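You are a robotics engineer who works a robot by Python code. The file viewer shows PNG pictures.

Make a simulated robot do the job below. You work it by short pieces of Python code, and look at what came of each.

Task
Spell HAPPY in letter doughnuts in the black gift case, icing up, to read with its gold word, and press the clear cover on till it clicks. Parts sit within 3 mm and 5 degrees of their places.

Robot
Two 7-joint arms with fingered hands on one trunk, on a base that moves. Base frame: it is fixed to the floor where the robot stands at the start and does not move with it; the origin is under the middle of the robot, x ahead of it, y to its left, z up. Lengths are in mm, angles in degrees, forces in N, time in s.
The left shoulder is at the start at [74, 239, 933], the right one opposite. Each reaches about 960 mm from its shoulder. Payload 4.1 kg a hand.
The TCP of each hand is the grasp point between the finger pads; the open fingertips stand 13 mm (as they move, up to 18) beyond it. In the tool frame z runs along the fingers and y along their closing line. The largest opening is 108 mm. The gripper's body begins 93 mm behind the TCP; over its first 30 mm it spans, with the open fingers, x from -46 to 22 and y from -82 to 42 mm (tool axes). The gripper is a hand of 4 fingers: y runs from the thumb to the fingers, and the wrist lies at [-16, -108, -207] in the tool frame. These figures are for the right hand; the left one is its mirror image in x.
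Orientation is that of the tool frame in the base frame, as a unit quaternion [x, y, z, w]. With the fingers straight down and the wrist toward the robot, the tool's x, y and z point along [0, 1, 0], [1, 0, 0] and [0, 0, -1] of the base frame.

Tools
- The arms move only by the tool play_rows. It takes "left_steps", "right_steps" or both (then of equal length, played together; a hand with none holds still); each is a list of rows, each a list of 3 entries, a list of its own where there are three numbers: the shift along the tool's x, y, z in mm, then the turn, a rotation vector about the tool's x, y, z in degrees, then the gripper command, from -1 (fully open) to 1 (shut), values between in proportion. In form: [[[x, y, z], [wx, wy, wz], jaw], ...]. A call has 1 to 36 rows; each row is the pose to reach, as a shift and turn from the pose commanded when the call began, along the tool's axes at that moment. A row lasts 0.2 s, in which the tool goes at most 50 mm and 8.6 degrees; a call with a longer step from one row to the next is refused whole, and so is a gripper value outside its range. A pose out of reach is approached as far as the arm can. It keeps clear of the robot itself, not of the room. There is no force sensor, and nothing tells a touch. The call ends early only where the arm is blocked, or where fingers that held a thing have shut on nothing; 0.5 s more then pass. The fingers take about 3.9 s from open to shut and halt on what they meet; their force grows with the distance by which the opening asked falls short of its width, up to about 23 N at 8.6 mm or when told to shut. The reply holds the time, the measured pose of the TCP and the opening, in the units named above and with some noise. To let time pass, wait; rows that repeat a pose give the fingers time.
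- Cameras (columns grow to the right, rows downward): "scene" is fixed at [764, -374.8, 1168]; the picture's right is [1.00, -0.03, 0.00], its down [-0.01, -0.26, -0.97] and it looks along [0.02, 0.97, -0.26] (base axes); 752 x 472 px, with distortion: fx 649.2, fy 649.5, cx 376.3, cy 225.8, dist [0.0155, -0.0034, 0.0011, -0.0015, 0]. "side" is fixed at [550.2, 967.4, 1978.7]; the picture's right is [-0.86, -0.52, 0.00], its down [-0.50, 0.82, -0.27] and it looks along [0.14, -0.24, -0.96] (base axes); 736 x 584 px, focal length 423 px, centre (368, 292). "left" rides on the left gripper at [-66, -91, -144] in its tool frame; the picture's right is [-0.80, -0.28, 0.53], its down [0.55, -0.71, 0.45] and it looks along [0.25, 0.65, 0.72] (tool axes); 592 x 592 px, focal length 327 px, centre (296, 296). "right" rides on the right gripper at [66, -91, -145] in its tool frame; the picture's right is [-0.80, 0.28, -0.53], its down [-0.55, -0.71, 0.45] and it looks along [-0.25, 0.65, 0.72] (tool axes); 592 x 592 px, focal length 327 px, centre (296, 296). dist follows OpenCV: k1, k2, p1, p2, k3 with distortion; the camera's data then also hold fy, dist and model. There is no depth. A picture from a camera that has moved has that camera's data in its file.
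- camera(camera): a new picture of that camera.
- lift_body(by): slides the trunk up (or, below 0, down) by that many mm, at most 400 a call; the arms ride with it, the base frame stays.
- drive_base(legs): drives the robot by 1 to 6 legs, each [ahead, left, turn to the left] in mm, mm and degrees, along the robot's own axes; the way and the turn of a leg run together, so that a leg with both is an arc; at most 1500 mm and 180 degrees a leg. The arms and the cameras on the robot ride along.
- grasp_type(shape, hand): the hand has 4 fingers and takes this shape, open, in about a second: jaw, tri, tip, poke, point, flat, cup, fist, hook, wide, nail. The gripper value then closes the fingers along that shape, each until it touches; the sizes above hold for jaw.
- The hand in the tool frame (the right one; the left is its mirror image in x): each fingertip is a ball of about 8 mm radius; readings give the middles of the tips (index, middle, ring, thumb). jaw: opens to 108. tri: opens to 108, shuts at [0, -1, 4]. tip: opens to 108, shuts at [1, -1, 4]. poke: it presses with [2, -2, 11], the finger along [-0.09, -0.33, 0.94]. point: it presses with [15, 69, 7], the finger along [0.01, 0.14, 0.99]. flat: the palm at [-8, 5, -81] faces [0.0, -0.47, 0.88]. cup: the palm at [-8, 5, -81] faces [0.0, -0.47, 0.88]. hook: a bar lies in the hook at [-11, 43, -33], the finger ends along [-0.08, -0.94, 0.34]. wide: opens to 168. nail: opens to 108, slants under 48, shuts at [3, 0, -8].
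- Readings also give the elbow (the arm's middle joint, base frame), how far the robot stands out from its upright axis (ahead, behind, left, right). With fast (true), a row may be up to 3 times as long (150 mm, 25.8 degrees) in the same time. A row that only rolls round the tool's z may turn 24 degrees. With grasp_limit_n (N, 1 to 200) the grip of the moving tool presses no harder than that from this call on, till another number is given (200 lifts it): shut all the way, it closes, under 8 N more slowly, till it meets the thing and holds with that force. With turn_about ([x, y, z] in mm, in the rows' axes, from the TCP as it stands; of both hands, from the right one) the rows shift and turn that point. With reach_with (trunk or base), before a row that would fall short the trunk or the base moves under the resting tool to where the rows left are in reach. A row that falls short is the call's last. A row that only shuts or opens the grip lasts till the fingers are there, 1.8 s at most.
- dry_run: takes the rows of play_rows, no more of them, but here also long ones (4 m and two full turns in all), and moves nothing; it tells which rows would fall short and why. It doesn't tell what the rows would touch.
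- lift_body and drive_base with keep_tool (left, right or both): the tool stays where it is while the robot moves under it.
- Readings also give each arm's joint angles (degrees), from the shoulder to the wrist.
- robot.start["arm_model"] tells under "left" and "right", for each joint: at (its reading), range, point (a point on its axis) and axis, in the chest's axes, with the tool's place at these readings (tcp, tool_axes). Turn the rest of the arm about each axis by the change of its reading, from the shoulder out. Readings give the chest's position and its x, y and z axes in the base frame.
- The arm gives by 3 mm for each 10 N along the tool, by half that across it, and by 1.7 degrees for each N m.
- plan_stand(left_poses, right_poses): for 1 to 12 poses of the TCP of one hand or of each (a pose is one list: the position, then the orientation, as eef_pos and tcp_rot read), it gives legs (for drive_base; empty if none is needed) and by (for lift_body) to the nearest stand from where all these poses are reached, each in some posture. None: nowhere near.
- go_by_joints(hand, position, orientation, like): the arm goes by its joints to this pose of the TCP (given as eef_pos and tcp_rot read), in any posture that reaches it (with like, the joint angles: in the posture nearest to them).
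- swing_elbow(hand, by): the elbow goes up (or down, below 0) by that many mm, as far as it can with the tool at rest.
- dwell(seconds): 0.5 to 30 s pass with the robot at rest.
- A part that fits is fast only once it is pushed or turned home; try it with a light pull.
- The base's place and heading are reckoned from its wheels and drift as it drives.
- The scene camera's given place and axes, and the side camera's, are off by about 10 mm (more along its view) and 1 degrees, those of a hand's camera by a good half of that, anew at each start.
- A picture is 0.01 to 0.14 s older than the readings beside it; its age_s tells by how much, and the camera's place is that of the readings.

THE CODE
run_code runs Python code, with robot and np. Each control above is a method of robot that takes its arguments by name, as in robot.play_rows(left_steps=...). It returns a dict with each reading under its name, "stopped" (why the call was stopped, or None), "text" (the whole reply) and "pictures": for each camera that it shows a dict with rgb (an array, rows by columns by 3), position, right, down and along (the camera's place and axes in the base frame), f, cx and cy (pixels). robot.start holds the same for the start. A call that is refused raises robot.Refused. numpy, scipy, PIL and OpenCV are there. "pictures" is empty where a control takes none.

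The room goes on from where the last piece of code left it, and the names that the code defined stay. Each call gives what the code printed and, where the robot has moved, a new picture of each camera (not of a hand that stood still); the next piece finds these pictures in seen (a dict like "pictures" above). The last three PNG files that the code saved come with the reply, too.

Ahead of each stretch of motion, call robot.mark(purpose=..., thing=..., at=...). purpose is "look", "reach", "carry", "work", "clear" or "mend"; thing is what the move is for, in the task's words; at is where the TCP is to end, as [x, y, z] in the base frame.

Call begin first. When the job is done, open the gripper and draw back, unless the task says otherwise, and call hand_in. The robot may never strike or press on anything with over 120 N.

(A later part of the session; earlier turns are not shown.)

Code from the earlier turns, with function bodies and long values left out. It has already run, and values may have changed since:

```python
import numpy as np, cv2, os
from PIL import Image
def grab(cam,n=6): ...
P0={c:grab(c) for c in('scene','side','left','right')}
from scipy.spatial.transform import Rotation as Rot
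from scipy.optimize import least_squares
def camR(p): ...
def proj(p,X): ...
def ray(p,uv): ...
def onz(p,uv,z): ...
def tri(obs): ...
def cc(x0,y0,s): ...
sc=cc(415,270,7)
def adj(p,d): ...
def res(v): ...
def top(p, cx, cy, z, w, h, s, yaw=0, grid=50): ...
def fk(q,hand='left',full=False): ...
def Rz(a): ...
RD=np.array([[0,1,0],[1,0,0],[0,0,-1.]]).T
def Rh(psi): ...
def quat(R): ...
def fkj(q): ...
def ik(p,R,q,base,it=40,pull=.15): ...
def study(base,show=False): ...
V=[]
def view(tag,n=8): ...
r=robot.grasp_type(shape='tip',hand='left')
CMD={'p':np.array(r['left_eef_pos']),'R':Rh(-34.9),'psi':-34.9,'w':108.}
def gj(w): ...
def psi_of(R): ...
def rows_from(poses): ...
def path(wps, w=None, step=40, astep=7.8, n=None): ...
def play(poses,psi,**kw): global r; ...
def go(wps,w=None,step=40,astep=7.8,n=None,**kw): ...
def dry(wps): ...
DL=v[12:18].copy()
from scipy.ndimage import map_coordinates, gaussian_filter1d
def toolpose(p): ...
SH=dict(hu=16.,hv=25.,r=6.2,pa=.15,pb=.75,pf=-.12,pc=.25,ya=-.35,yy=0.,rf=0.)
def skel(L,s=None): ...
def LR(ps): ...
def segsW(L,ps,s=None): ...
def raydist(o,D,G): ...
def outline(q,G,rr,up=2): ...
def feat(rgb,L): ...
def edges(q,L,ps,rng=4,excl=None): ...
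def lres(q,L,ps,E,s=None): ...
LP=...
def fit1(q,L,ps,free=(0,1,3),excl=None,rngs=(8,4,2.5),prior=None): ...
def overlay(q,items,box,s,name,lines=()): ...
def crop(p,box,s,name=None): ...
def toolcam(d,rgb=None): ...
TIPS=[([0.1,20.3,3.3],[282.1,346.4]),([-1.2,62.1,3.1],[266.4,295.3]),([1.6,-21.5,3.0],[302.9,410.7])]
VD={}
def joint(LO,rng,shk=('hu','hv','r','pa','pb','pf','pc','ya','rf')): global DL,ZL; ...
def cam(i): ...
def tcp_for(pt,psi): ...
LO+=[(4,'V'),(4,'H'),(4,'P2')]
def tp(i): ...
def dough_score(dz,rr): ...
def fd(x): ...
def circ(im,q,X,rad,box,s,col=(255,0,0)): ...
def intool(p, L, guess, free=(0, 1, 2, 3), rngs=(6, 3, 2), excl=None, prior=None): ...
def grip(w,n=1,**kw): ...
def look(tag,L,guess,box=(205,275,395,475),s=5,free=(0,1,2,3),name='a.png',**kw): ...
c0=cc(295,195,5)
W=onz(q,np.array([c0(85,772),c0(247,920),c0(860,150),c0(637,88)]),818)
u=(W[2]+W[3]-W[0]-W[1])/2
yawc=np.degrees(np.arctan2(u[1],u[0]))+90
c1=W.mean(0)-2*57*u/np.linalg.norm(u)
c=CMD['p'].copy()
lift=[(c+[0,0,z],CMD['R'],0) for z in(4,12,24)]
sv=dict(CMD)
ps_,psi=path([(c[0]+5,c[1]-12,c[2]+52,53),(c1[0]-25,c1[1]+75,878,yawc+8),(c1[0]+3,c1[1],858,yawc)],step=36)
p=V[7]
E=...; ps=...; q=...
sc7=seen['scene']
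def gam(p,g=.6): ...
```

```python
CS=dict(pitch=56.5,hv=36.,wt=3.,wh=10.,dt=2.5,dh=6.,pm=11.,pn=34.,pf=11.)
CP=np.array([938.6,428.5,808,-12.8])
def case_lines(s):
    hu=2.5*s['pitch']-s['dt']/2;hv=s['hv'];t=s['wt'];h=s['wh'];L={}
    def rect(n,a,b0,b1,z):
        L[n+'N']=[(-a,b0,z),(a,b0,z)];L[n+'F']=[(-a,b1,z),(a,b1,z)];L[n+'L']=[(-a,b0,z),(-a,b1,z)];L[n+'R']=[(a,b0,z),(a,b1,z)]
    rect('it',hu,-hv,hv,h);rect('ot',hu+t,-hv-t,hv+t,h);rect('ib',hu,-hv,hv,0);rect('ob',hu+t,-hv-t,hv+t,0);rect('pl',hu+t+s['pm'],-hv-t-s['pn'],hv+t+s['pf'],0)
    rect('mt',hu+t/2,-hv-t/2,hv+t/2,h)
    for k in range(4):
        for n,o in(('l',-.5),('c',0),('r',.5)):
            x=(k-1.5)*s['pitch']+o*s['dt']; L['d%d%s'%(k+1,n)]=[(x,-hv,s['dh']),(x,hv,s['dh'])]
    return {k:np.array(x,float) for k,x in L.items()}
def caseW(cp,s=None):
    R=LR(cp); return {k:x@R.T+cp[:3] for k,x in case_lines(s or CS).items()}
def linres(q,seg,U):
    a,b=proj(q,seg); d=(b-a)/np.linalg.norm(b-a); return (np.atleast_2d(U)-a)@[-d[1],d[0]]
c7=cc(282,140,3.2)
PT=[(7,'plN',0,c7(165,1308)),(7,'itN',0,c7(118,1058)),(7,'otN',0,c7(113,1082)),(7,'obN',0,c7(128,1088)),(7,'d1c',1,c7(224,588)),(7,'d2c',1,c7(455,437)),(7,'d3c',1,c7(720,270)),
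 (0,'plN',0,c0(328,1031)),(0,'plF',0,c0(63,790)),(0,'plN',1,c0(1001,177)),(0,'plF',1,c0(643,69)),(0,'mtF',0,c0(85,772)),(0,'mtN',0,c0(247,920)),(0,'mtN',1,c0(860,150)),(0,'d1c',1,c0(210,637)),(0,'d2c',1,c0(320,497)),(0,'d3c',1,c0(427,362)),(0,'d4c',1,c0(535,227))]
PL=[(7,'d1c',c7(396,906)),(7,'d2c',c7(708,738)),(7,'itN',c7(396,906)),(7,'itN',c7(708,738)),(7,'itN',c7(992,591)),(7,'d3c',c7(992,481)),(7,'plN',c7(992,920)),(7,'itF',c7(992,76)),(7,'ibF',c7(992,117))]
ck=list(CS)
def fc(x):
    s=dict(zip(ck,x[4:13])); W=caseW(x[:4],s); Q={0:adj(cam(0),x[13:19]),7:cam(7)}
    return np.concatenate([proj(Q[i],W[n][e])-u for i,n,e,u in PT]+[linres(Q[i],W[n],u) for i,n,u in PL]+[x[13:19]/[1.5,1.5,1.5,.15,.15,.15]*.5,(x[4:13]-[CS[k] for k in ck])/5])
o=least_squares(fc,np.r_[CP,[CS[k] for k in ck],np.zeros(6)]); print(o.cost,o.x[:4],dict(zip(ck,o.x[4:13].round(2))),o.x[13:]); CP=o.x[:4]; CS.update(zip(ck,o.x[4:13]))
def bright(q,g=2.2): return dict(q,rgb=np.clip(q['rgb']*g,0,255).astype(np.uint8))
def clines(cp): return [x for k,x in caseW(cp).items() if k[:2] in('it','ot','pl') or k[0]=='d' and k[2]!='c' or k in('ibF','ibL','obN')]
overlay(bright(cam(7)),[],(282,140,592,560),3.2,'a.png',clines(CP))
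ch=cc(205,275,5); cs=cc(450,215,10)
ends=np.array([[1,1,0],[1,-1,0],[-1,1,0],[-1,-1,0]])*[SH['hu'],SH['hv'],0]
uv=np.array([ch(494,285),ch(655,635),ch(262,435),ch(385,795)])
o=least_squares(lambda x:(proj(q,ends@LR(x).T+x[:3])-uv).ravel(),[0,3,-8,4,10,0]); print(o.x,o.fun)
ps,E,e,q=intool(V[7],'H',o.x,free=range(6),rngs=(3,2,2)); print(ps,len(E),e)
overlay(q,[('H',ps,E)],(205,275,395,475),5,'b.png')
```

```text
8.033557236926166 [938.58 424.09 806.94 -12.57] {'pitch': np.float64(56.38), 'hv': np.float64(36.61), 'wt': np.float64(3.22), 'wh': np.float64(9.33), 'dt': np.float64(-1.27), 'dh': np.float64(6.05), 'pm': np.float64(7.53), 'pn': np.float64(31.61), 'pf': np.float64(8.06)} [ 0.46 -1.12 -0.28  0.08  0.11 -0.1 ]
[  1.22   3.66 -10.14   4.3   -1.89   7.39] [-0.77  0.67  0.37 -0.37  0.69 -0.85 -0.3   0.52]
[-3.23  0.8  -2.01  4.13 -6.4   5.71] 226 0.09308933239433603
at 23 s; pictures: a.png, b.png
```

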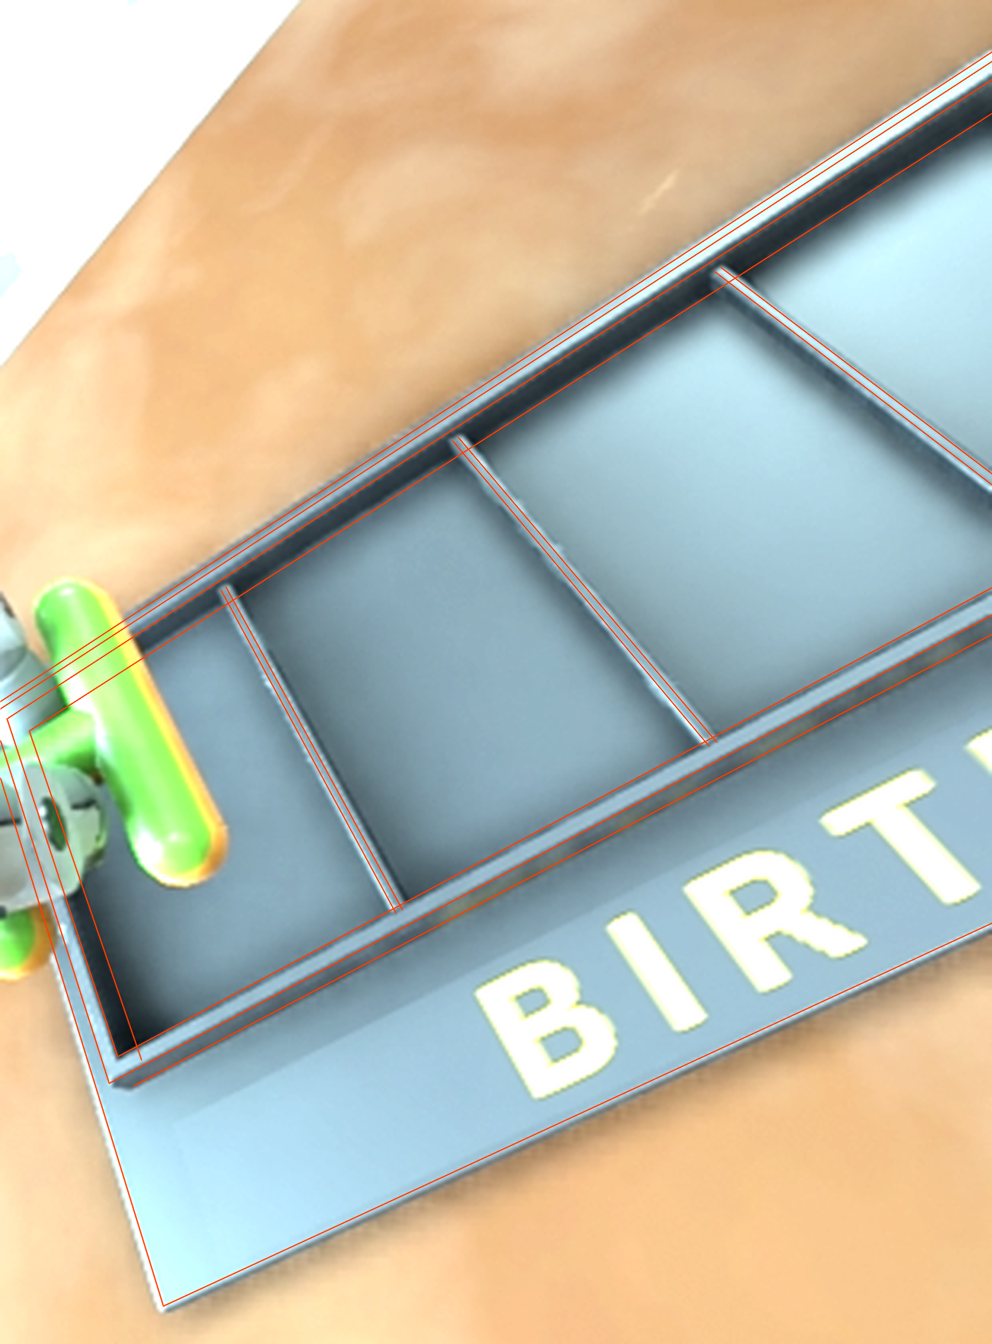

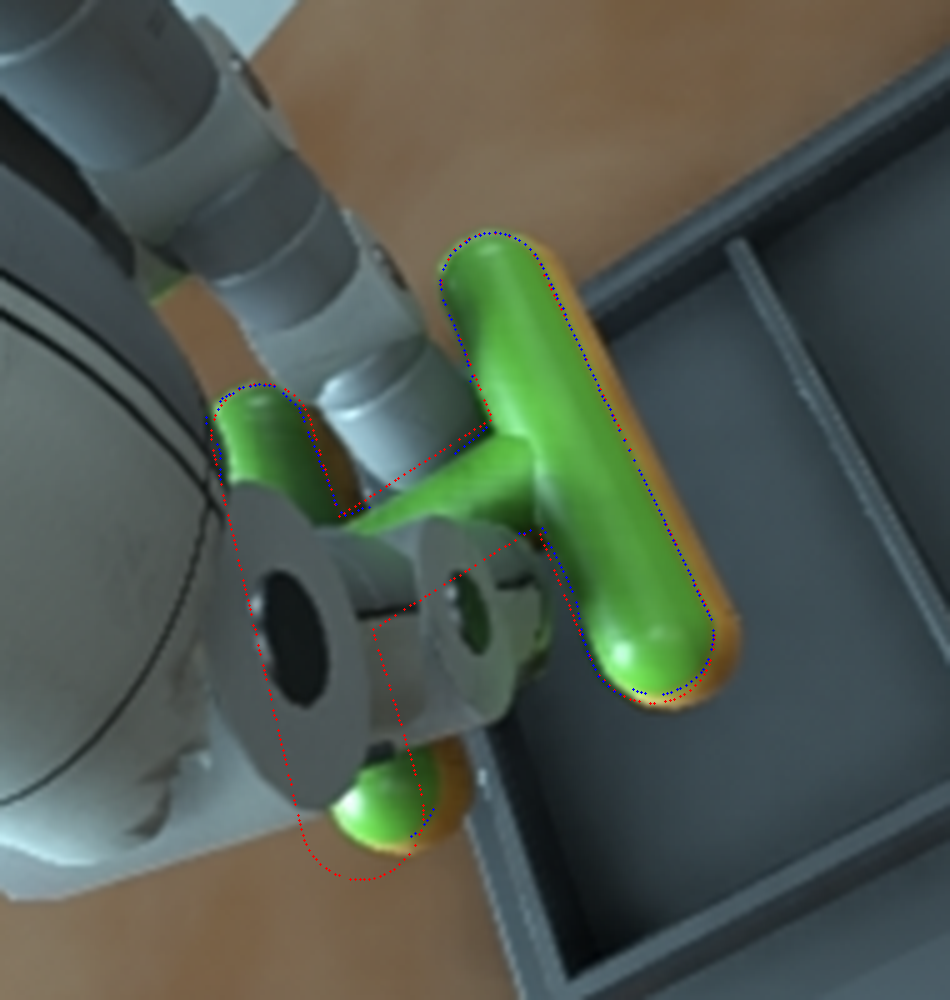

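```python
p=grab('left',4); print(np.abs(p['rgb'].astype(int)-V[7]['rgb'])[310:450,240:360].mean())
def segsW(L,ps,s=None):
    G=skel(L,s)@LR(ps).T
    if len(ps)>6: G=G*[ps[6],ps[7],1]   # squeeze along the pinch (level tool frame only)
    return G+np.array(ps[:3])
for i in(5,6,7):
  for fr in((0,1,3,6,7),(0,1,2,3,6),(0,1,2,3,4,5,6,7)):
    ps,E,e,q=intool(V[i],'H',[-1.5,1.5,-2.5,[0,0,4][i-5],0,0,[1,.95,.89][i-5],1],free=fr,rngs=(6,4,3,2)); print(i,ps,len(E),round(e,3))
overlay(q,[('H',ps,E)],(205,275,395,475),5,'a.png')
sc7=grab('scene',6); crop(sc7,(460,235,540,305),13,'b.png')
```

```text
0.45918650793650795
5 [ 0.12  2.46 -2.5  -0.1   0.    0.    1.    1.03] 275 0.18
5 [-1.65  1.05  0.57  0.01  0.    0.    0.98  1.  ] 273 0.194
5 [ 4.54  5.67 -9.95 -1.02  3.71  0.91  1.02  1.07] 255 0.069
6 [-2.52  1.26 -2.5  -0.4   0.    0.    0.95  1.02] 258 0.141
6 [-3.95  0.15 -0.07 -0.41  0.    0.    0.93  1.  ] 265 0.152
6 [  2.34   4.91 -10.82  -0.47   0.64   0.22   1.01   1.08] 254 0.08
7 [-3.9   0.84 -2.5   2.1   0.    0.    0.91  1.02] 235 0.128
7 [-4.42  0.21 -1.68  2.17  0.    0.    0.91  1.  ] 227 0.157
7 [ 0.05  3.4  -9.02 -1.05 11.3   0.19  0.86  1.05] 257 0.082
at 23 s; pictures: a.png, b.png
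```

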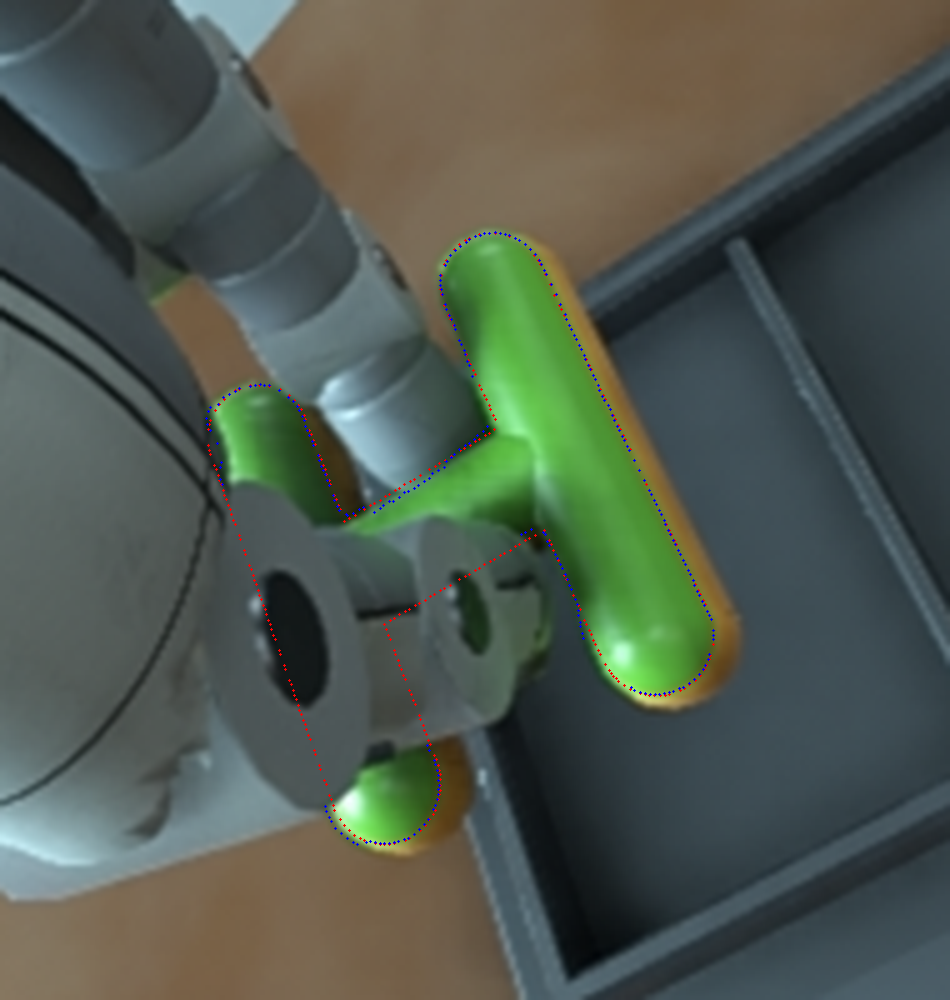

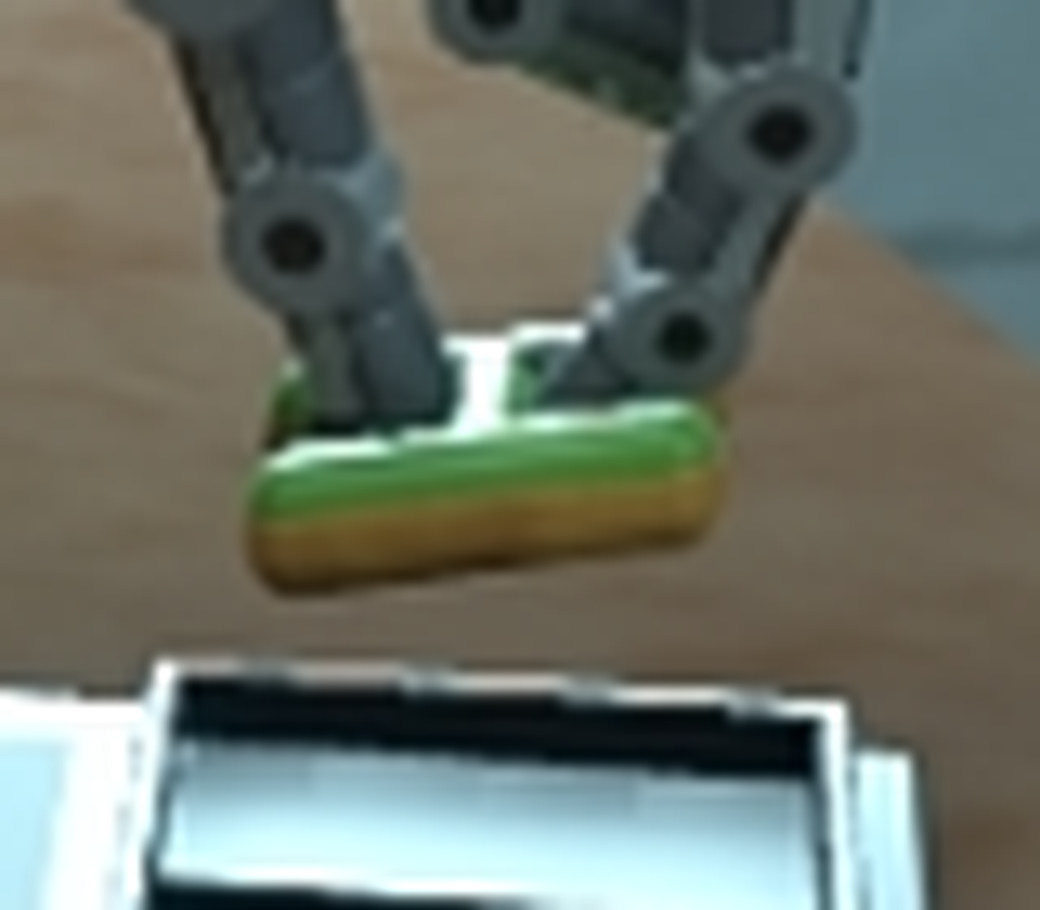

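```python
SP=[('plN',0,sc(255,125)),('plN',1,sc(91,794)),('plF',1,sc(860,867)),('plF',0,sc(805,162)),('otN',0,sc(400,112)),('otF',0,sc(770,134)),('otN',1,sc(299,739)),('otF',1,sc(805,786))]
def scene_from_case(cp,letters=True):
    W=caseW(cp)
    def f(d):
        q=adj(P0['scene'],d); return np.concatenate([(proj(q,W[n][e])-u)/.3 for n,e,u in SP]+[d/[10,10,15,1,1,1]])
    o=least_squares(f,np.zeros(6)); return o.x,o.fun
DS7,fu=scene_from_case(CP); print(DS7,fu)
qs=adj(sc7,DS7); a,R=tp(7); Rl=R@RD.T
print('tool',a,'case in level frame',Rl.T@(CP[:3]+LR(CP)@[-2*CS['pitch'],0,0]-a),CP[3]-psi_of(R))
for z in(-3,-5,-7,-9):
    ps,E,e,q=intool(V[7],'H',[-1.5-(z+6.5)*.6,2.4-(z+6.5)*.42,z,-.5,11,0,.85,1.03],free=(0,1,3,4,5,6,7),rngs=(3,2))
    X=a+Rl@(ps[:3]+(LR(ps)@[SH['hu'],0,-4.2])*[ps[6],ps[7],1]); print(ps,e,proj(qs,X))
box=(460,225,540,305); im=overlay(qs,[],box,13,None,clines(CP))
for t in(0,3): circ(im,qs,a+R@r['left_fingertips'][t],8,box,13,(255,255,0))
Image.fromarray(im).save('a.png')
crop(P0['scene'],(100,60,360,200),5,'b.png')
```

```text
[ 0.47 -4.64 10.22 -0.42 -0.25  0.18] [ 0.98  1.06  0.79  0.42 -0.59  0.56 -0.36  0.82 -0.44 -1.46 -0.21 -0.36 -1.34 -0.6   1.18 -0.44  0.05 -0.46  0.68 -0.42 -0.25  0.18]
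tool [966.27 540.24 860.02] case in level frame [ -1.46  -6.47 -53.11] 0.4417925023715572
[-3.42  0.78 -3.   -0.75  9.68  0.85  0.83  1.01] 0.12126107900698457 [497.87 273.65]
[-2.25  1.64 -5.   -0.99 10.57  0.59  0.83  1.02] 0.11639121605111757 [498.63 274.82]
[-1.12  2.5  -7.   -1.04 11.    0.37  0.85  1.04] 0.11043053801900093 [499.38 275.99]
[ 0.04  3.38 -9.   -1.01 11.17  0.19  0.86  1.05] 0.08564763424613098 [500.14 277.16]
at 23 s; pictures: a.png, b.png
```

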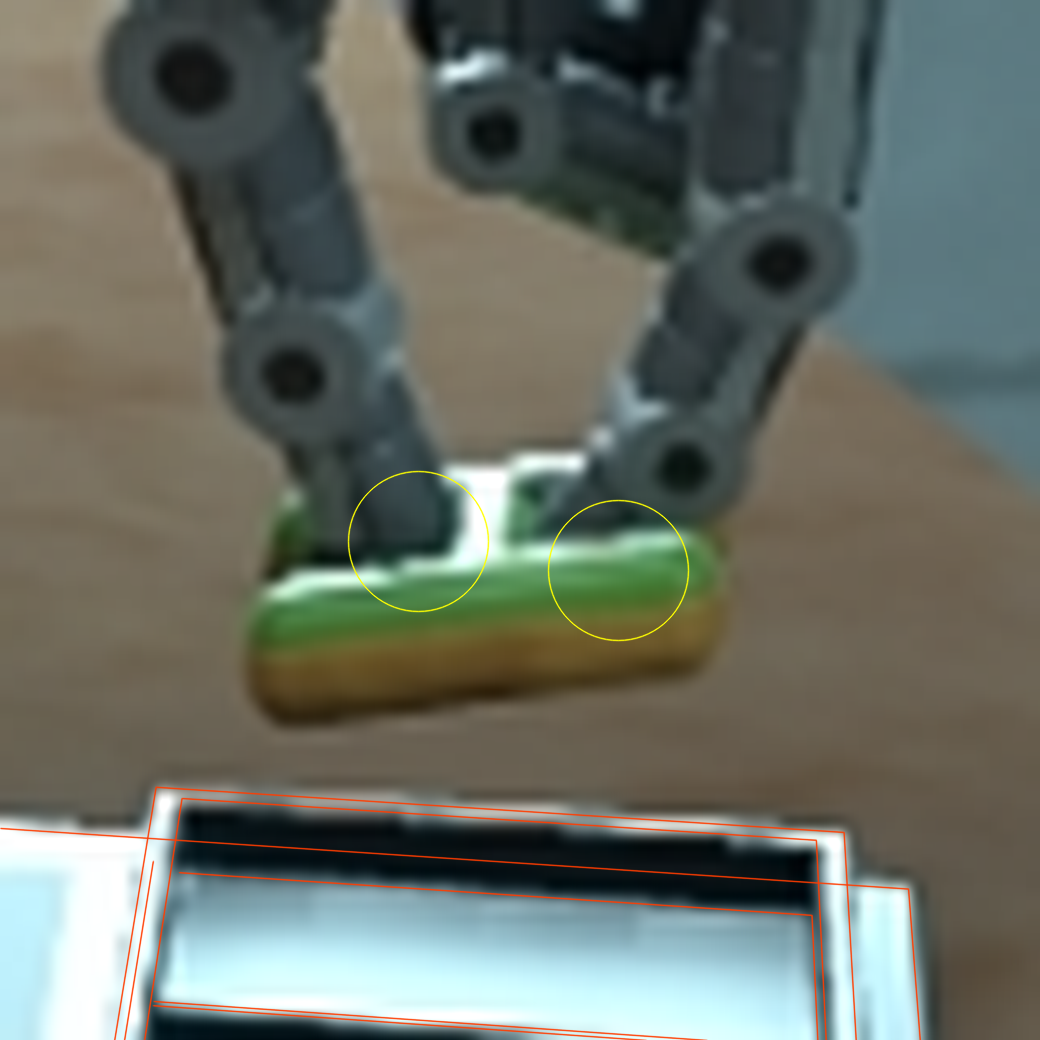

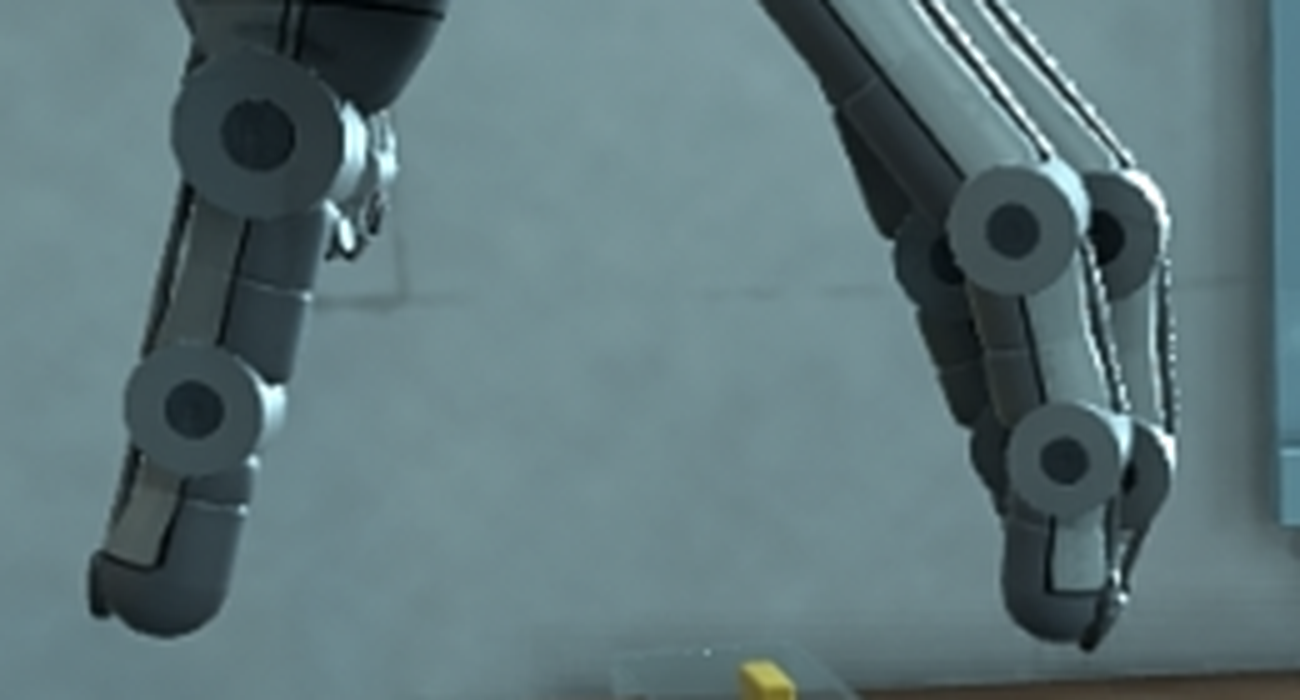

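```python
def rel(pt0,pt1,dR,fr,w=None,**kw):
    # move the point pt0 (level tool frame) to pt1 while turning by dR; fr: list of (lateral share, vertical share)
    Rl=CMD['R']@RD.T; X0=CMD['p']+Rl@pt0; D=Rl@(np.array(pt1)-pt0); rv=Rot.from_matrix(dR).as_rotvec(); out=[]
    for a,b in fr:
        Rn=Rl@Rot.from_rotvec(rv*a).as_matrix(); X=X0+D*[a,a,b]; out.append((X-Rn@pt0,Rn@RD,CMD['w'] if w is None else w))
    return out
hp=np.array([-3.0,1.1,-3.7,-.9,10,.5]); dR=LR([0,0,0,.44])@LR(hp).T
ps_=rel(hp[:3],[-1.46,-6.1,-38.9],dR,[(.2,.1),(.6,.3),(.9,.55),(1,.78),(1,.93),(1,1)])
play(ps_,psi_of(ps_[-1][1]))
ph=look('in_c1','H',[-3,1.1,-3.7,-.9,10,.5,.83,1.02],free=(0,1,3,4,5,6,7),rngs=(4,3,2))
overlay(bright(cam(-1),1.8),[],(222,130,592,530),3.2,'b.png',clines(CP))
sc8=grab('scene',6); overlay(adj(sc8,DS7),[],(460,245,540,325),13,'c.png')
```

```text
rows 6 stopped None pos [965.8, 532.0, 823.8] err [-1.69 -0.25  1.57] [ 0.04 -0.01 -0.33] w 7.5 
 tips [[-1.3, 10.5, 4.1], [8.4, -2.6, -64.0], [27.0, -4.1, -71.0], [-0.2, -11.9, 2.6]] q [14.2, 40.2, -1.7, 81.2, 29.5, -70.6, 24.4] chest [150.6, 399.4, 1302.7]
in_c1 8 in tool [-2.7   1.02 -3.7  -1.71 12.92 -0.1   0.83  1.01] 257 0.15 tool [967.16 531.65 822.32]
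at 25 s; pictures: scene, left, side, a.png, b.png, c.png
```

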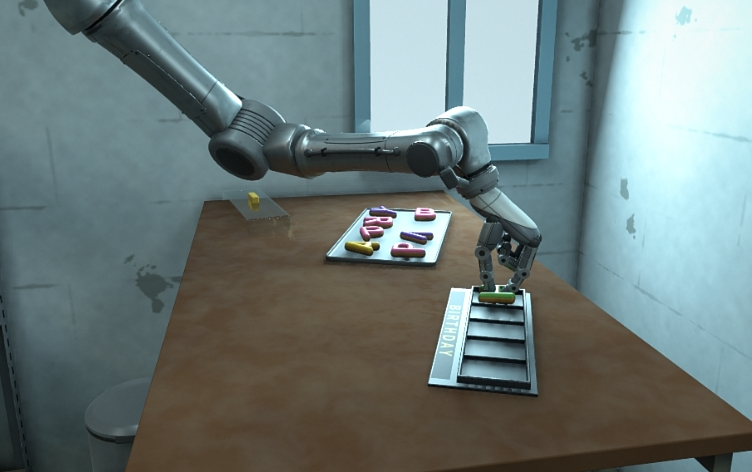

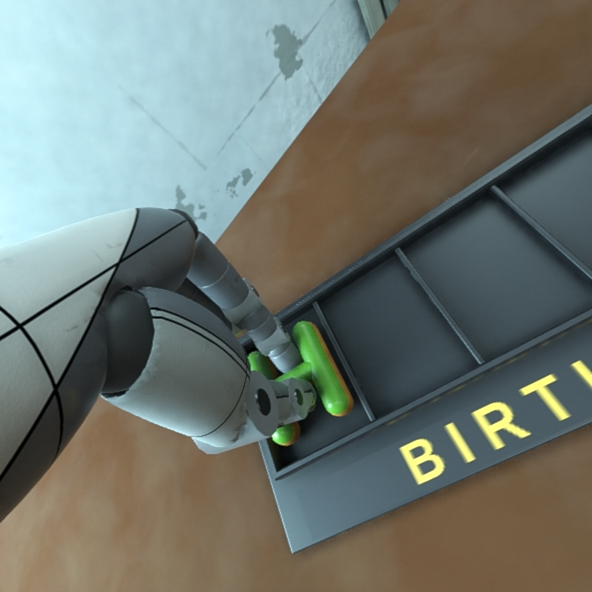

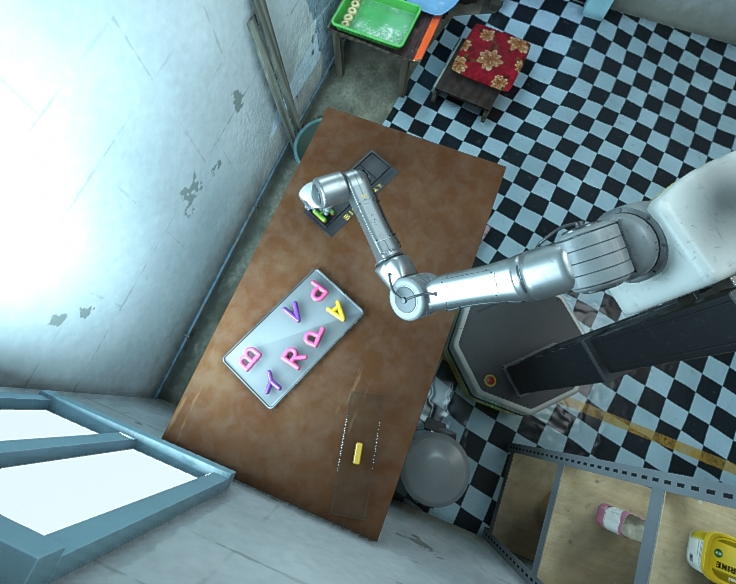

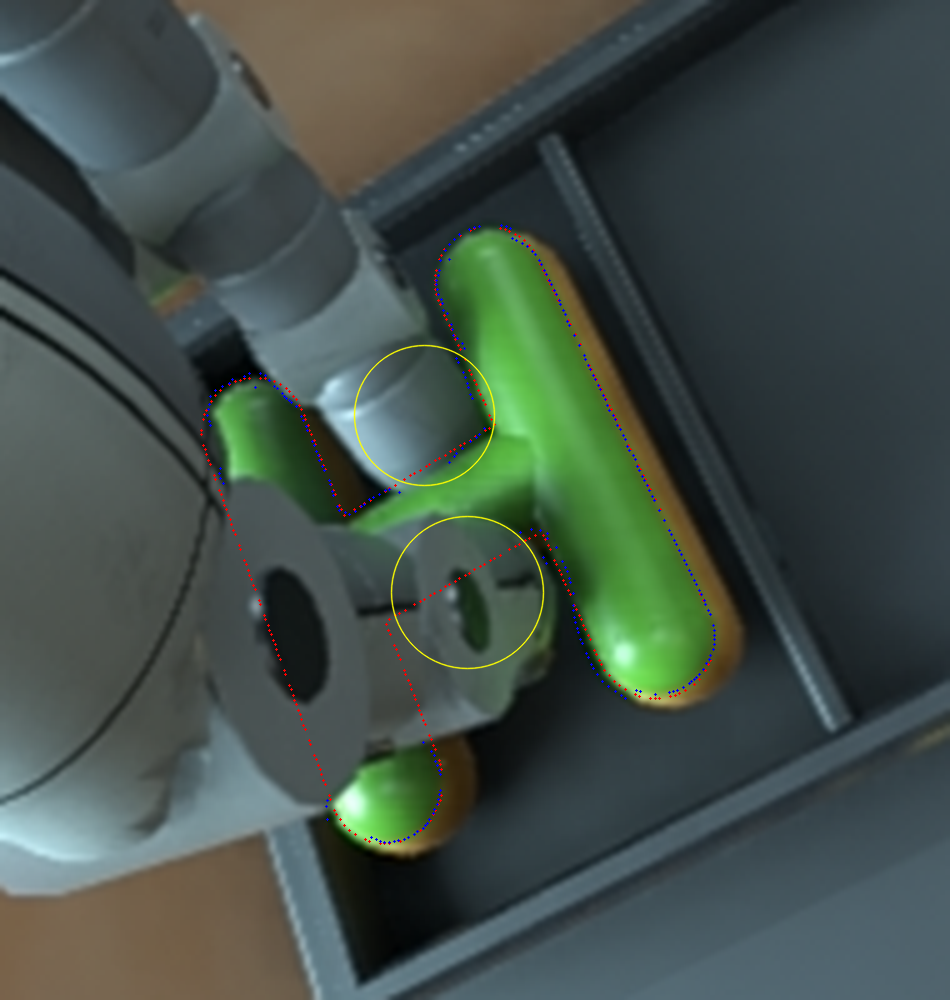

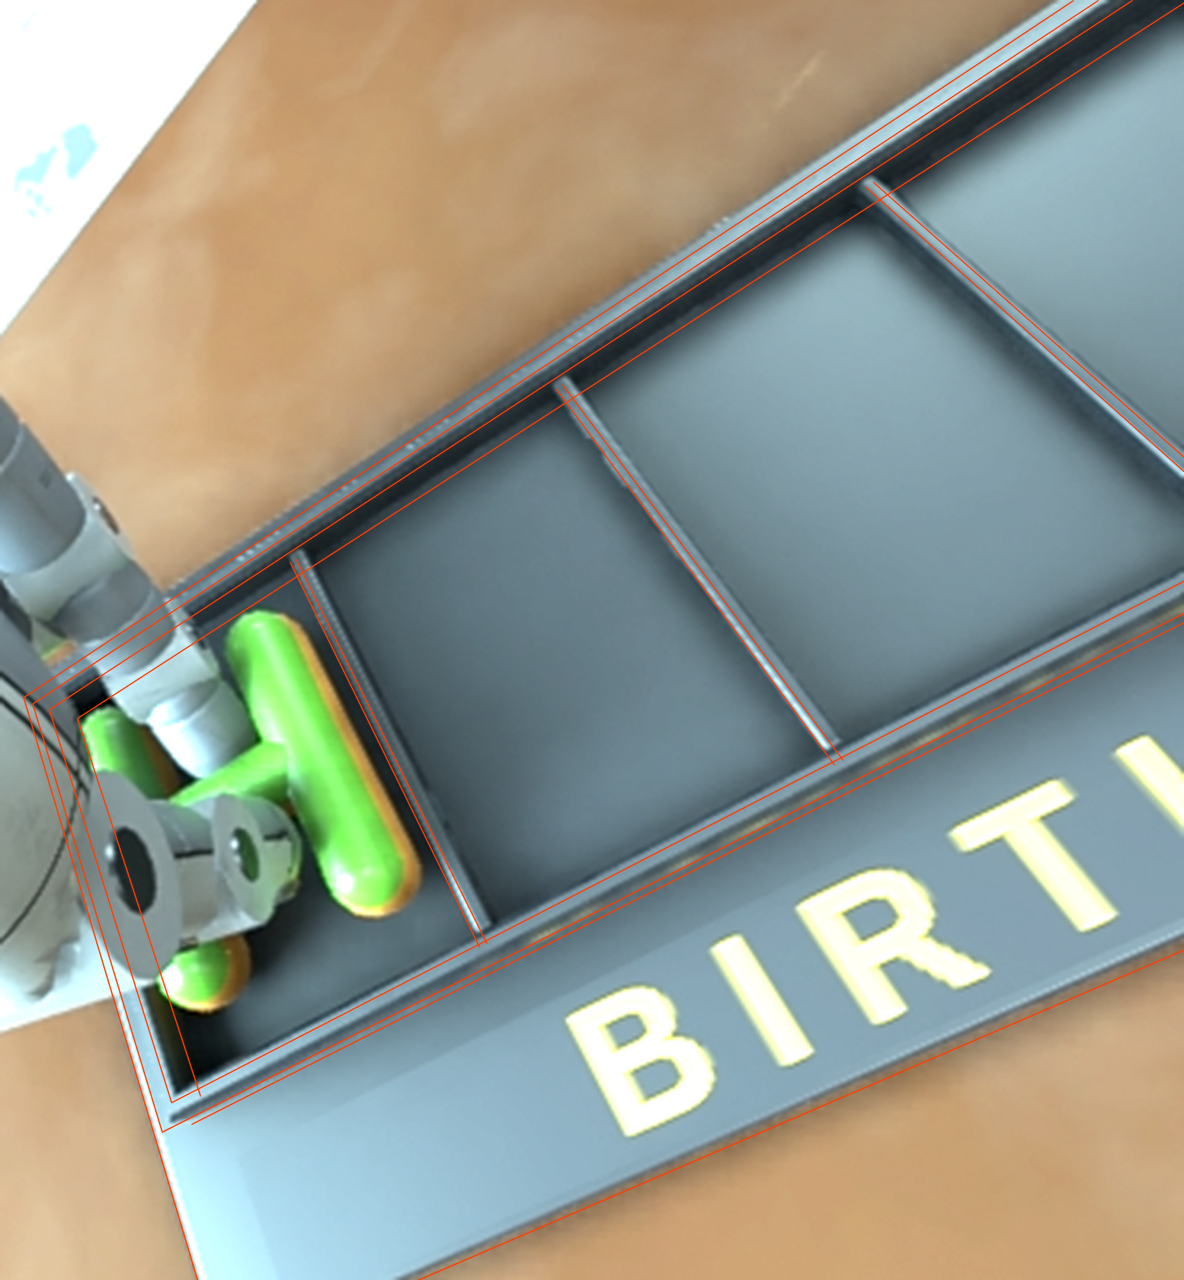

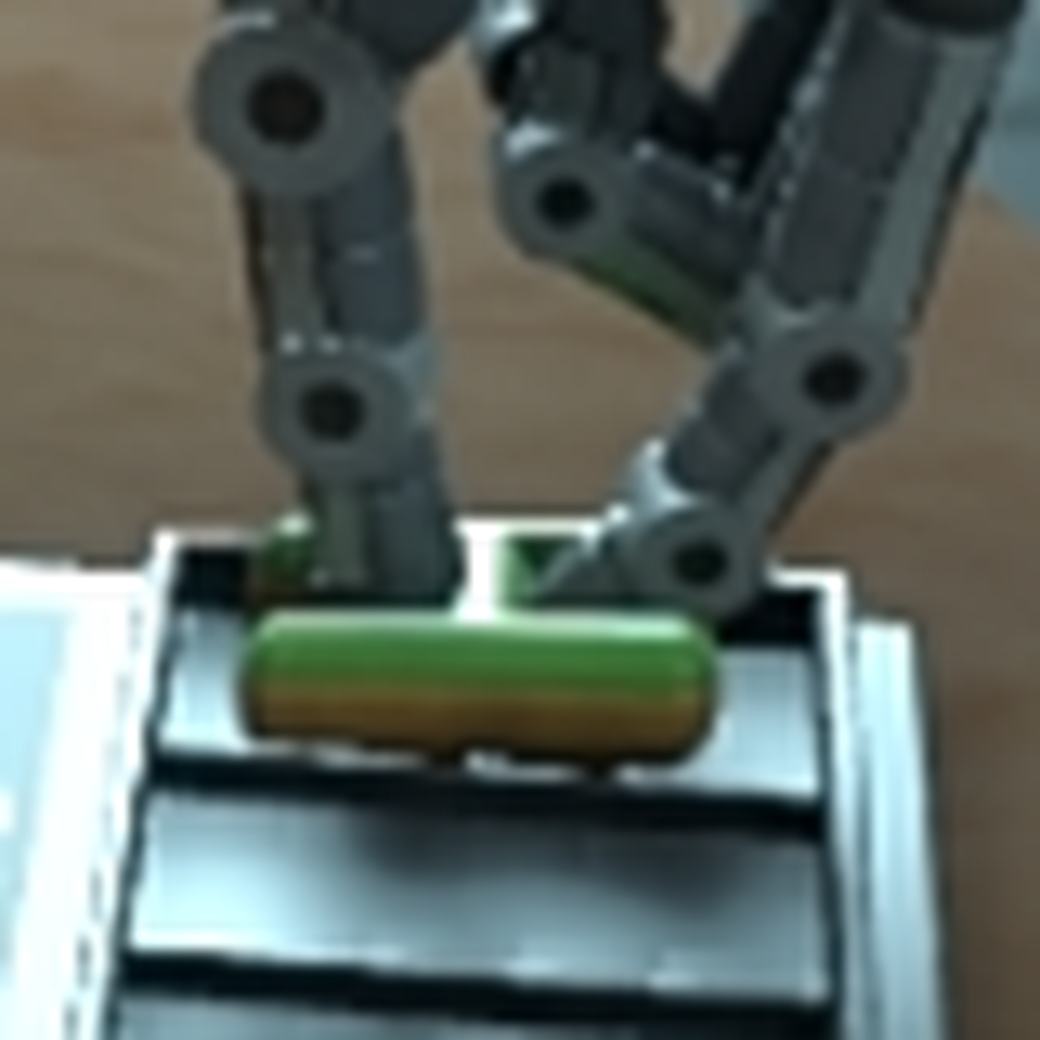

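```python
CS.update(dt=2.4,hu=141.6,pt=3.)
def case_lines(s):
    hu=s['hu'];hv=s['hv'];t=s['wt'];h=s['wh'];L={}
    def rect(n,a,b0,b1,z):
        L[n+'N']=[(-a,b0,z),(a,b0,z)];L[n+'F']=[(-a,b1,z),(a,b1,z)];L[n+'L']=[(-a,b0,z),(-a,b1,z)];L[n+'R']=[(a,b0,z),(a,b1,z)]
    rect('it',hu,-hv,hv,h);rect('ot',hu+t,-hv-t,hv+t,h);rect('ib',hu,-hv,hv,0);rect('ob',hu+t,-hv-t,hv+t,0)
    rect('pl',hu+t+s['pm'],-hv-t-s['pn'],hv+t+s['pf'],0);rect('pb',hu+t+s['pm'],-hv-t-s['pn'],hv+t+s['pf'],-s['pt'])
    rect('mt',hu+t/2,-hv-t/2,hv+t/2,h)
    for k in range(4):
        for n,o in(('l',-.5),('c',0),('r',.5)):
            x=(k-1.5)*s['pitch']+o*s['dt']; L['d%d%s'%(k+1,n)]=[(x,-hv,s['dh']),(x,hv,s['dh'])]
    return {k:np.array(x,float) for k,x in L.items()}
OUT={'N':[0,-1,0],'F':[0,1,0],'L':[-1,0,0],'R':[1,0,0]}
def handmask(p):
    m=np.zeros((592,592),np.uint8); t=toolcam(DL); f=p['r']['left_fingertips']
    a=proj(t,f[0]);b=proj(t,f[3])
    cv2.fillPoly(m,[np.array([(0,240),(130,202),(190,204),(255,250),a+[14,-22],a,(255,370),b,b+[-12,38],(270,462),(200,488),(100,410),(0,530)],np.int32)],1)
    for x,rr in((a,19),(b,24)): cv2.circle(m,(int(x[0]),int(x[1])),rr,1,-1)
    return m
def case_edges(q,cp,rng,mask=None):
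    rgb=q['rgb'].astype(float); Y=np.log(rgb.mean(-1)+10); Cc=(rgb[...,2]-rgb[...,0])/(rgb.mean(-1)+10)
    col=((Cc<.08)|(feat(q['rgb'],'H')>.3)|(feat(q['rgb'],'Y')>.2)).astype(np.uint8)
    if mask is None: mask=handmask(q)
    W=caseW(cp);R=LR(cp);out=[];t=np.arange(-rng-1.5,rng+1.51,.25);H_,W_=Y.shape
    items=[('it'+s,np.array(o),Y) for s,o in OUT.items()]+[('ot'+s,-np.array(o),Y) for s,o in OUT.items()]
    items+=[('d%d%s'%(k,s),np.array([o,0,0]),Y) for k in(1,2,3,4) for s,o in(('l',1),('r',-1))]
    items+=[(('pb' if (q['position']-W['pl'+s][0])@(R@o)>0 else 'pl')+s,-np.array(o),Cc) for s,o in OUT.items()]
    for n,ins,F in items:
        a,b=W[n];Ln=np.linalg.norm(b-a);d=(b-a)/Ln
        for s0 in np.arange(5,Ln-12,8):
            X=a+np.outer(s0+np.linspace(0,8,12),d)
            if ((X-q['position'])@q['along']).min()<30: continue
            U=proj(q,X);T=U[-1]-U[0];T/=np.linalg.norm(T);N=np.array([-T[1],T[0]])
            if (proj(q,X[0]+R@ins*.5)-U[0])@N<0:N=-N
            P=U[:,None]+t[None,:,None]*N
            if P.min()<1 or P[...,0].max()>W_-2 or P[...,1].max()>H_-2: continue
            ii=P[...,1].astype(int),P[...,0].astype(int)
            if mask[ii].any() or (F is Y and col[ii].mean()>.15): continue
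            f=map_coordinates(F,[P[...,1]-.5,P[...,0]-.5],order=1).mean(0);g=gaussian_filter1d(f,2,order=1)*4;k=6+g[6:-6].argmax()
            if k<=6 or k>=len(t)-7 or g[k]<(.035 if F is Y else .1): continue
            dk=.5*(g[k-1]-g[k+1])/(g[k-1]-2*g[k]+g[k+1]); out.append((n,U.mean(0)+N*(t[k]+dk*.25)))
    return out
def cres(q,W,E):
    A=np.array([W[n] for n,_ in E])-q['position']; N=np.cross(A[:,0],A[:,1])@camR(q); U=np.array([u for _,u in E])
    D=ray(q,U)@camR(q); D/=D[:,2:]
    return (N*D).sum(1)/np.hypot(N[:,0],N[:,1])*q['f']
def fitcase(q,cp,rngs=(6,3,2),free=(0,1,2,3),mask=None):
    cp=np.array(cp,float);free=list(free);c_=cp.copy()
    for g in rngs:
        E=case_edges(q,cp,g,mask)
        def f(x):
            a=cp.copy();a[free]=x; return np.r_[cres(q,caseW(a),E),(x-c_[free])*.1]
        o=least_squares(f,cp[free],loss='cauchy',f_scale=.2*g); cp[free]=o.x
    return cp,E,np.median(abs(o.fun))
def vd_from(i,cp_seen,cp_true):
    # per-view correction so that a thing seen at cp_seen lands on cp_true
    i=i%len(V); p=adj(V[i],VD.get(i,np.zeros(6))); G=LR(cp_true)@LR(cp_seen).T
    pos=G@(p['position']-cp_seen[:3])+cp_true[:3]; R0=camR(V[i])
    VD[i]=np.r_[R0.T@(pos-V[i]['position']),Rot.from_matrix(R0.T@G@camR(p)).as_rotvec(degrees=True)]
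for i in(0,1,7,8):
    cp,E,e=fitcase(cam(i),CP,rngs=(4,3,2) if i>1 else (2,1.5)); print(i,cp,len(E),e); vd_from(i,cp,CP)
CO=[0,1,7,8]; LO+=[(5,'V'),(5,'H'),(5,'P2')]
def rob(e,c): return np.sign(e)*c*np.sqrt(np.log1p((e/c)**2))
OFF=np.zeros(6)
def joint2(rng=2,shk=('hu','hv','r','pa','pb','pf','pc','ya','rf'),extra=None):
    global DL,CP,OFF
    Ls=sorted({L for _,L in LO}); vs=sorted({i for i,_ in LO}|set(CO)); ck=list(CS)
    Es=[edges(cam(i),L,LP[L],rng)[::2] for i,L in LO]; Ec=[case_edges(cam(i),CP,rng if i>1 else 1.5) for i in CO]
    def un(x):
        k=17; s=dict(SH);s.update(zip(shk,x[k:k+len(shk)])); k+=len(shk); c=dict(zip(ck,x[k:k+len(ck)])); k+=len(ck)
        lp={L:np.array([x[k+3*j],x[k+3*j+1],x[6],x[k+3*j+2]]) for j,L in enumerate(Ls)}; k+=3*len(Ls)
        return x[:6],x[7:11],x[11:17],s,c,lp,{i:x[k+6*j:k+6*j+6] for j,i in enumerate(vs)}
    def f(x):
        d,cp,off,s,c,lp,vd=un(x); N={i:adj(V[i],vd[i]) for i in vs}; Q={i:adj(N[i],d) for i in vs}; r=[]; W=caseW(cp,c)
        for (i,L),E in zip(LO,Es):
            if len(E): r.append(rob(lres(Q[i],L,lp[L],E,s),.12*rng)/(1.6 if L=='R' else .8))
        for i,E in zip(CO,Ec): r.append(rob(cres(Q[i],W,E),.4)/.6)
        r.append(d/[3.5,3.5,5,.4,.4,.4]); r.append(np.array([c[k]-CS[k] for k in ck])/2); r.append(off/[2,2,2,.2,.2,.2])
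        for i in vs:
            a,R=toolpose(N[i]); a0,R0=toolpose(V[i]); r+=[(a-a0)/1.1,vd[i][3:]/.12,(a-V[i]['r']['left_eef_pos'])/1.1]
            if 'cmd' in V[i]: r+=[(a-V[i]['cmd']['p']-off[:3])/.7,(Rot.from_matrix(R@V[i]['cmd']['R'].T).as_rotvec(degrees=True)-off[3:])/.2]
        r+=[(proj(toolcam(d),a)-b)/1.5 for a,b in TIPS]
        return np.concatenate(r)
    x0=np.r_[DL,LP[Ls[0]][2],CP,OFF,[SH[k] for k in shk],[CS[k] for k in ck],np.ravel([[LP[L][0],LP[L][1],LP[L][3]] for L in Ls]),np.ravel([VD.get(i,np.zeros(6)) for i in vs])]
    o=least_squares(f,x0,x_scale='jac',max_nfev=8); DL,CP,OFF,s,c,lp,vd=un(o.x); SH.update(s); CS.update(c); LP.update(lp); VD.update(vd)
    print('cost',o.cost,len(o.fun),'DL',DL,'z',o.x[6],'CP',CP,'off',OFF,'sd',np.sqrt(np.diag(np.linalg.pinv(o.jac.T@o.jac)))[:7]); return Ec
import time;t0=time.time()
for g_ in(3,2): Ec=joint2(g_)
print(time.time()-t0,{k:round(float(x),2) for k,x in {**SH}.items()},{k:round(float(x),2) for k,x in CS.items()})
for i in(2,3,4,5,7,8): print(i,tp(i)[0]-V[i]['cmd']['p'],tp(i)[0]-V[i]['r']['left_eef_pos'],tp(i)[0]-toolpose(V[i])[0],Rot.from_matrix(tp(i)[1]@V[i]['cmd']['R'].T).as_rotvec(degrees=True))
im=overlay(bright(cam(8),1.8),[],(222,130,592,560),3,None,clines(CP))
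for n,u in Ec[-1]: cv2.circle(im,tuple(int(x) for x in (u-[222,130])*3),2,(0,0,255),-1)
Image.fromarray(im).save('a.png')
```

```text
0 [938.39 427.45 808.86 -12.74] 229 0.19201326187045425
1 [938.08 424.05 808.64 -12.64] 233 0.1901757686627786
7 [937.82 424.32 809.59 -12.49] 137 0.48472583811139597
8 [939.65 423.34 808.47 -12.37] 127 0.3113913420046638
cost 153.24977957482716 2986 DL [ 1.21 -3.74  6.2   0.7   0.32 -0.07] z 815.8817204654317 CP [941.53 424.31 805.14 -12.37] off [-1.08  0.4   0.97 -0.02  0.14 -0.12] sd [0.56 0.57 1.19 0.13 0.1  0.12 1.53]
cost 114.87804295486325 3171 DL [ 1.08 -3.84  6.28  0.67  0.37 -0.04] z 815.6550717748345 CP [941.64 424.39 805.37 -12.39] off [-1.08  0.4   0.97 -0.03  0.15 -0.12] sd [0.56 0.57 1.19 0.13 0.1  0.12 1.53]
10.195684909820557 {'hu': 16.94, 'hv': 24.82, 'r': 6.07, 'pa': 0.45, 'pb': 0.87, 'pf': -0.11, 'pc': 0.47, 'ya': -0.52, 'yy': 0.0, 'rf': -0.04} {'pitch': 56.29, 'hv': 37.55, 'wt': 3.85, 'wh': 8.16, 'dt': 2.75, 'dh': 4.37, 'pm': 7.26, 'pn': 30.96, 'pf': 6.32, 'hu': 141.42, 'pt': 4.53}
2 [-0.49  0.18  0.2 ] [0.51 0.18 0.2 ] [ 0.06 -0.09  0.42] [ 0.05  0.   -0.06]
3 [-1.17  0.5   1.34] [-0.17  0.2  -0.26] [ 0.37 -0.08  0.07] [-0.14  0.25 -0.23]
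4 [-2.26  1.15  1.33] [-1.12  0.68  1.38] [ 1.49 -1.42 -0.94] [ 0.07  0.23 -0.06]
5 [-1.28  0.11  0.88] [ 1.19  1.31 -0.67] [ 0.33 -0.35  1.  ] [-0.02  0.29 -0.18]
7 [-0.41  0.47  1.36] [-1.15 -0.78  0.96] [ 0.28 -0.12 -0.66] [-0.1   0.28 -0.11]
8 [-0.99  0.02  0.86] [ 0.7   0.27 -0.71] [-0.66  0.62  0.77] [-0.03  0.03 -0.22]
at 25 s; pictures: a.png
```

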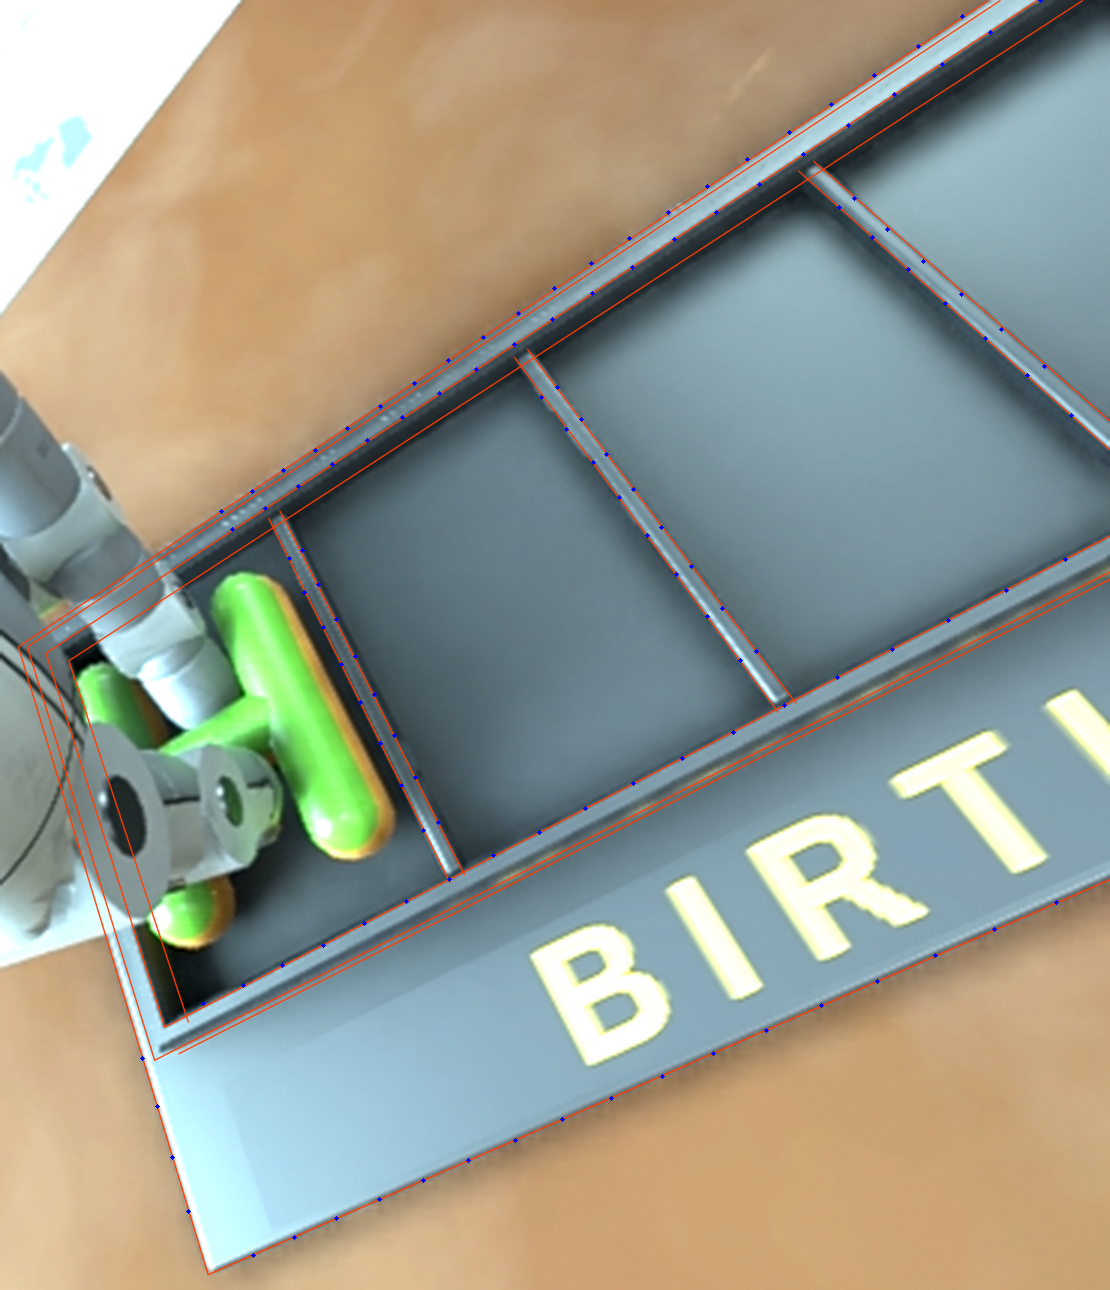

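```python
crop(bright(V[8],1.8),(462,130,572,230),10,'a.png'); crop(bright(V[8],1.8),(252,400,392,560),7,'b.png'); crop(bright(V[7],1.8),(292,400,432,560),7,'c.png')
```

```text
at 25 s; pictures: a.png, b.png, c.png
```

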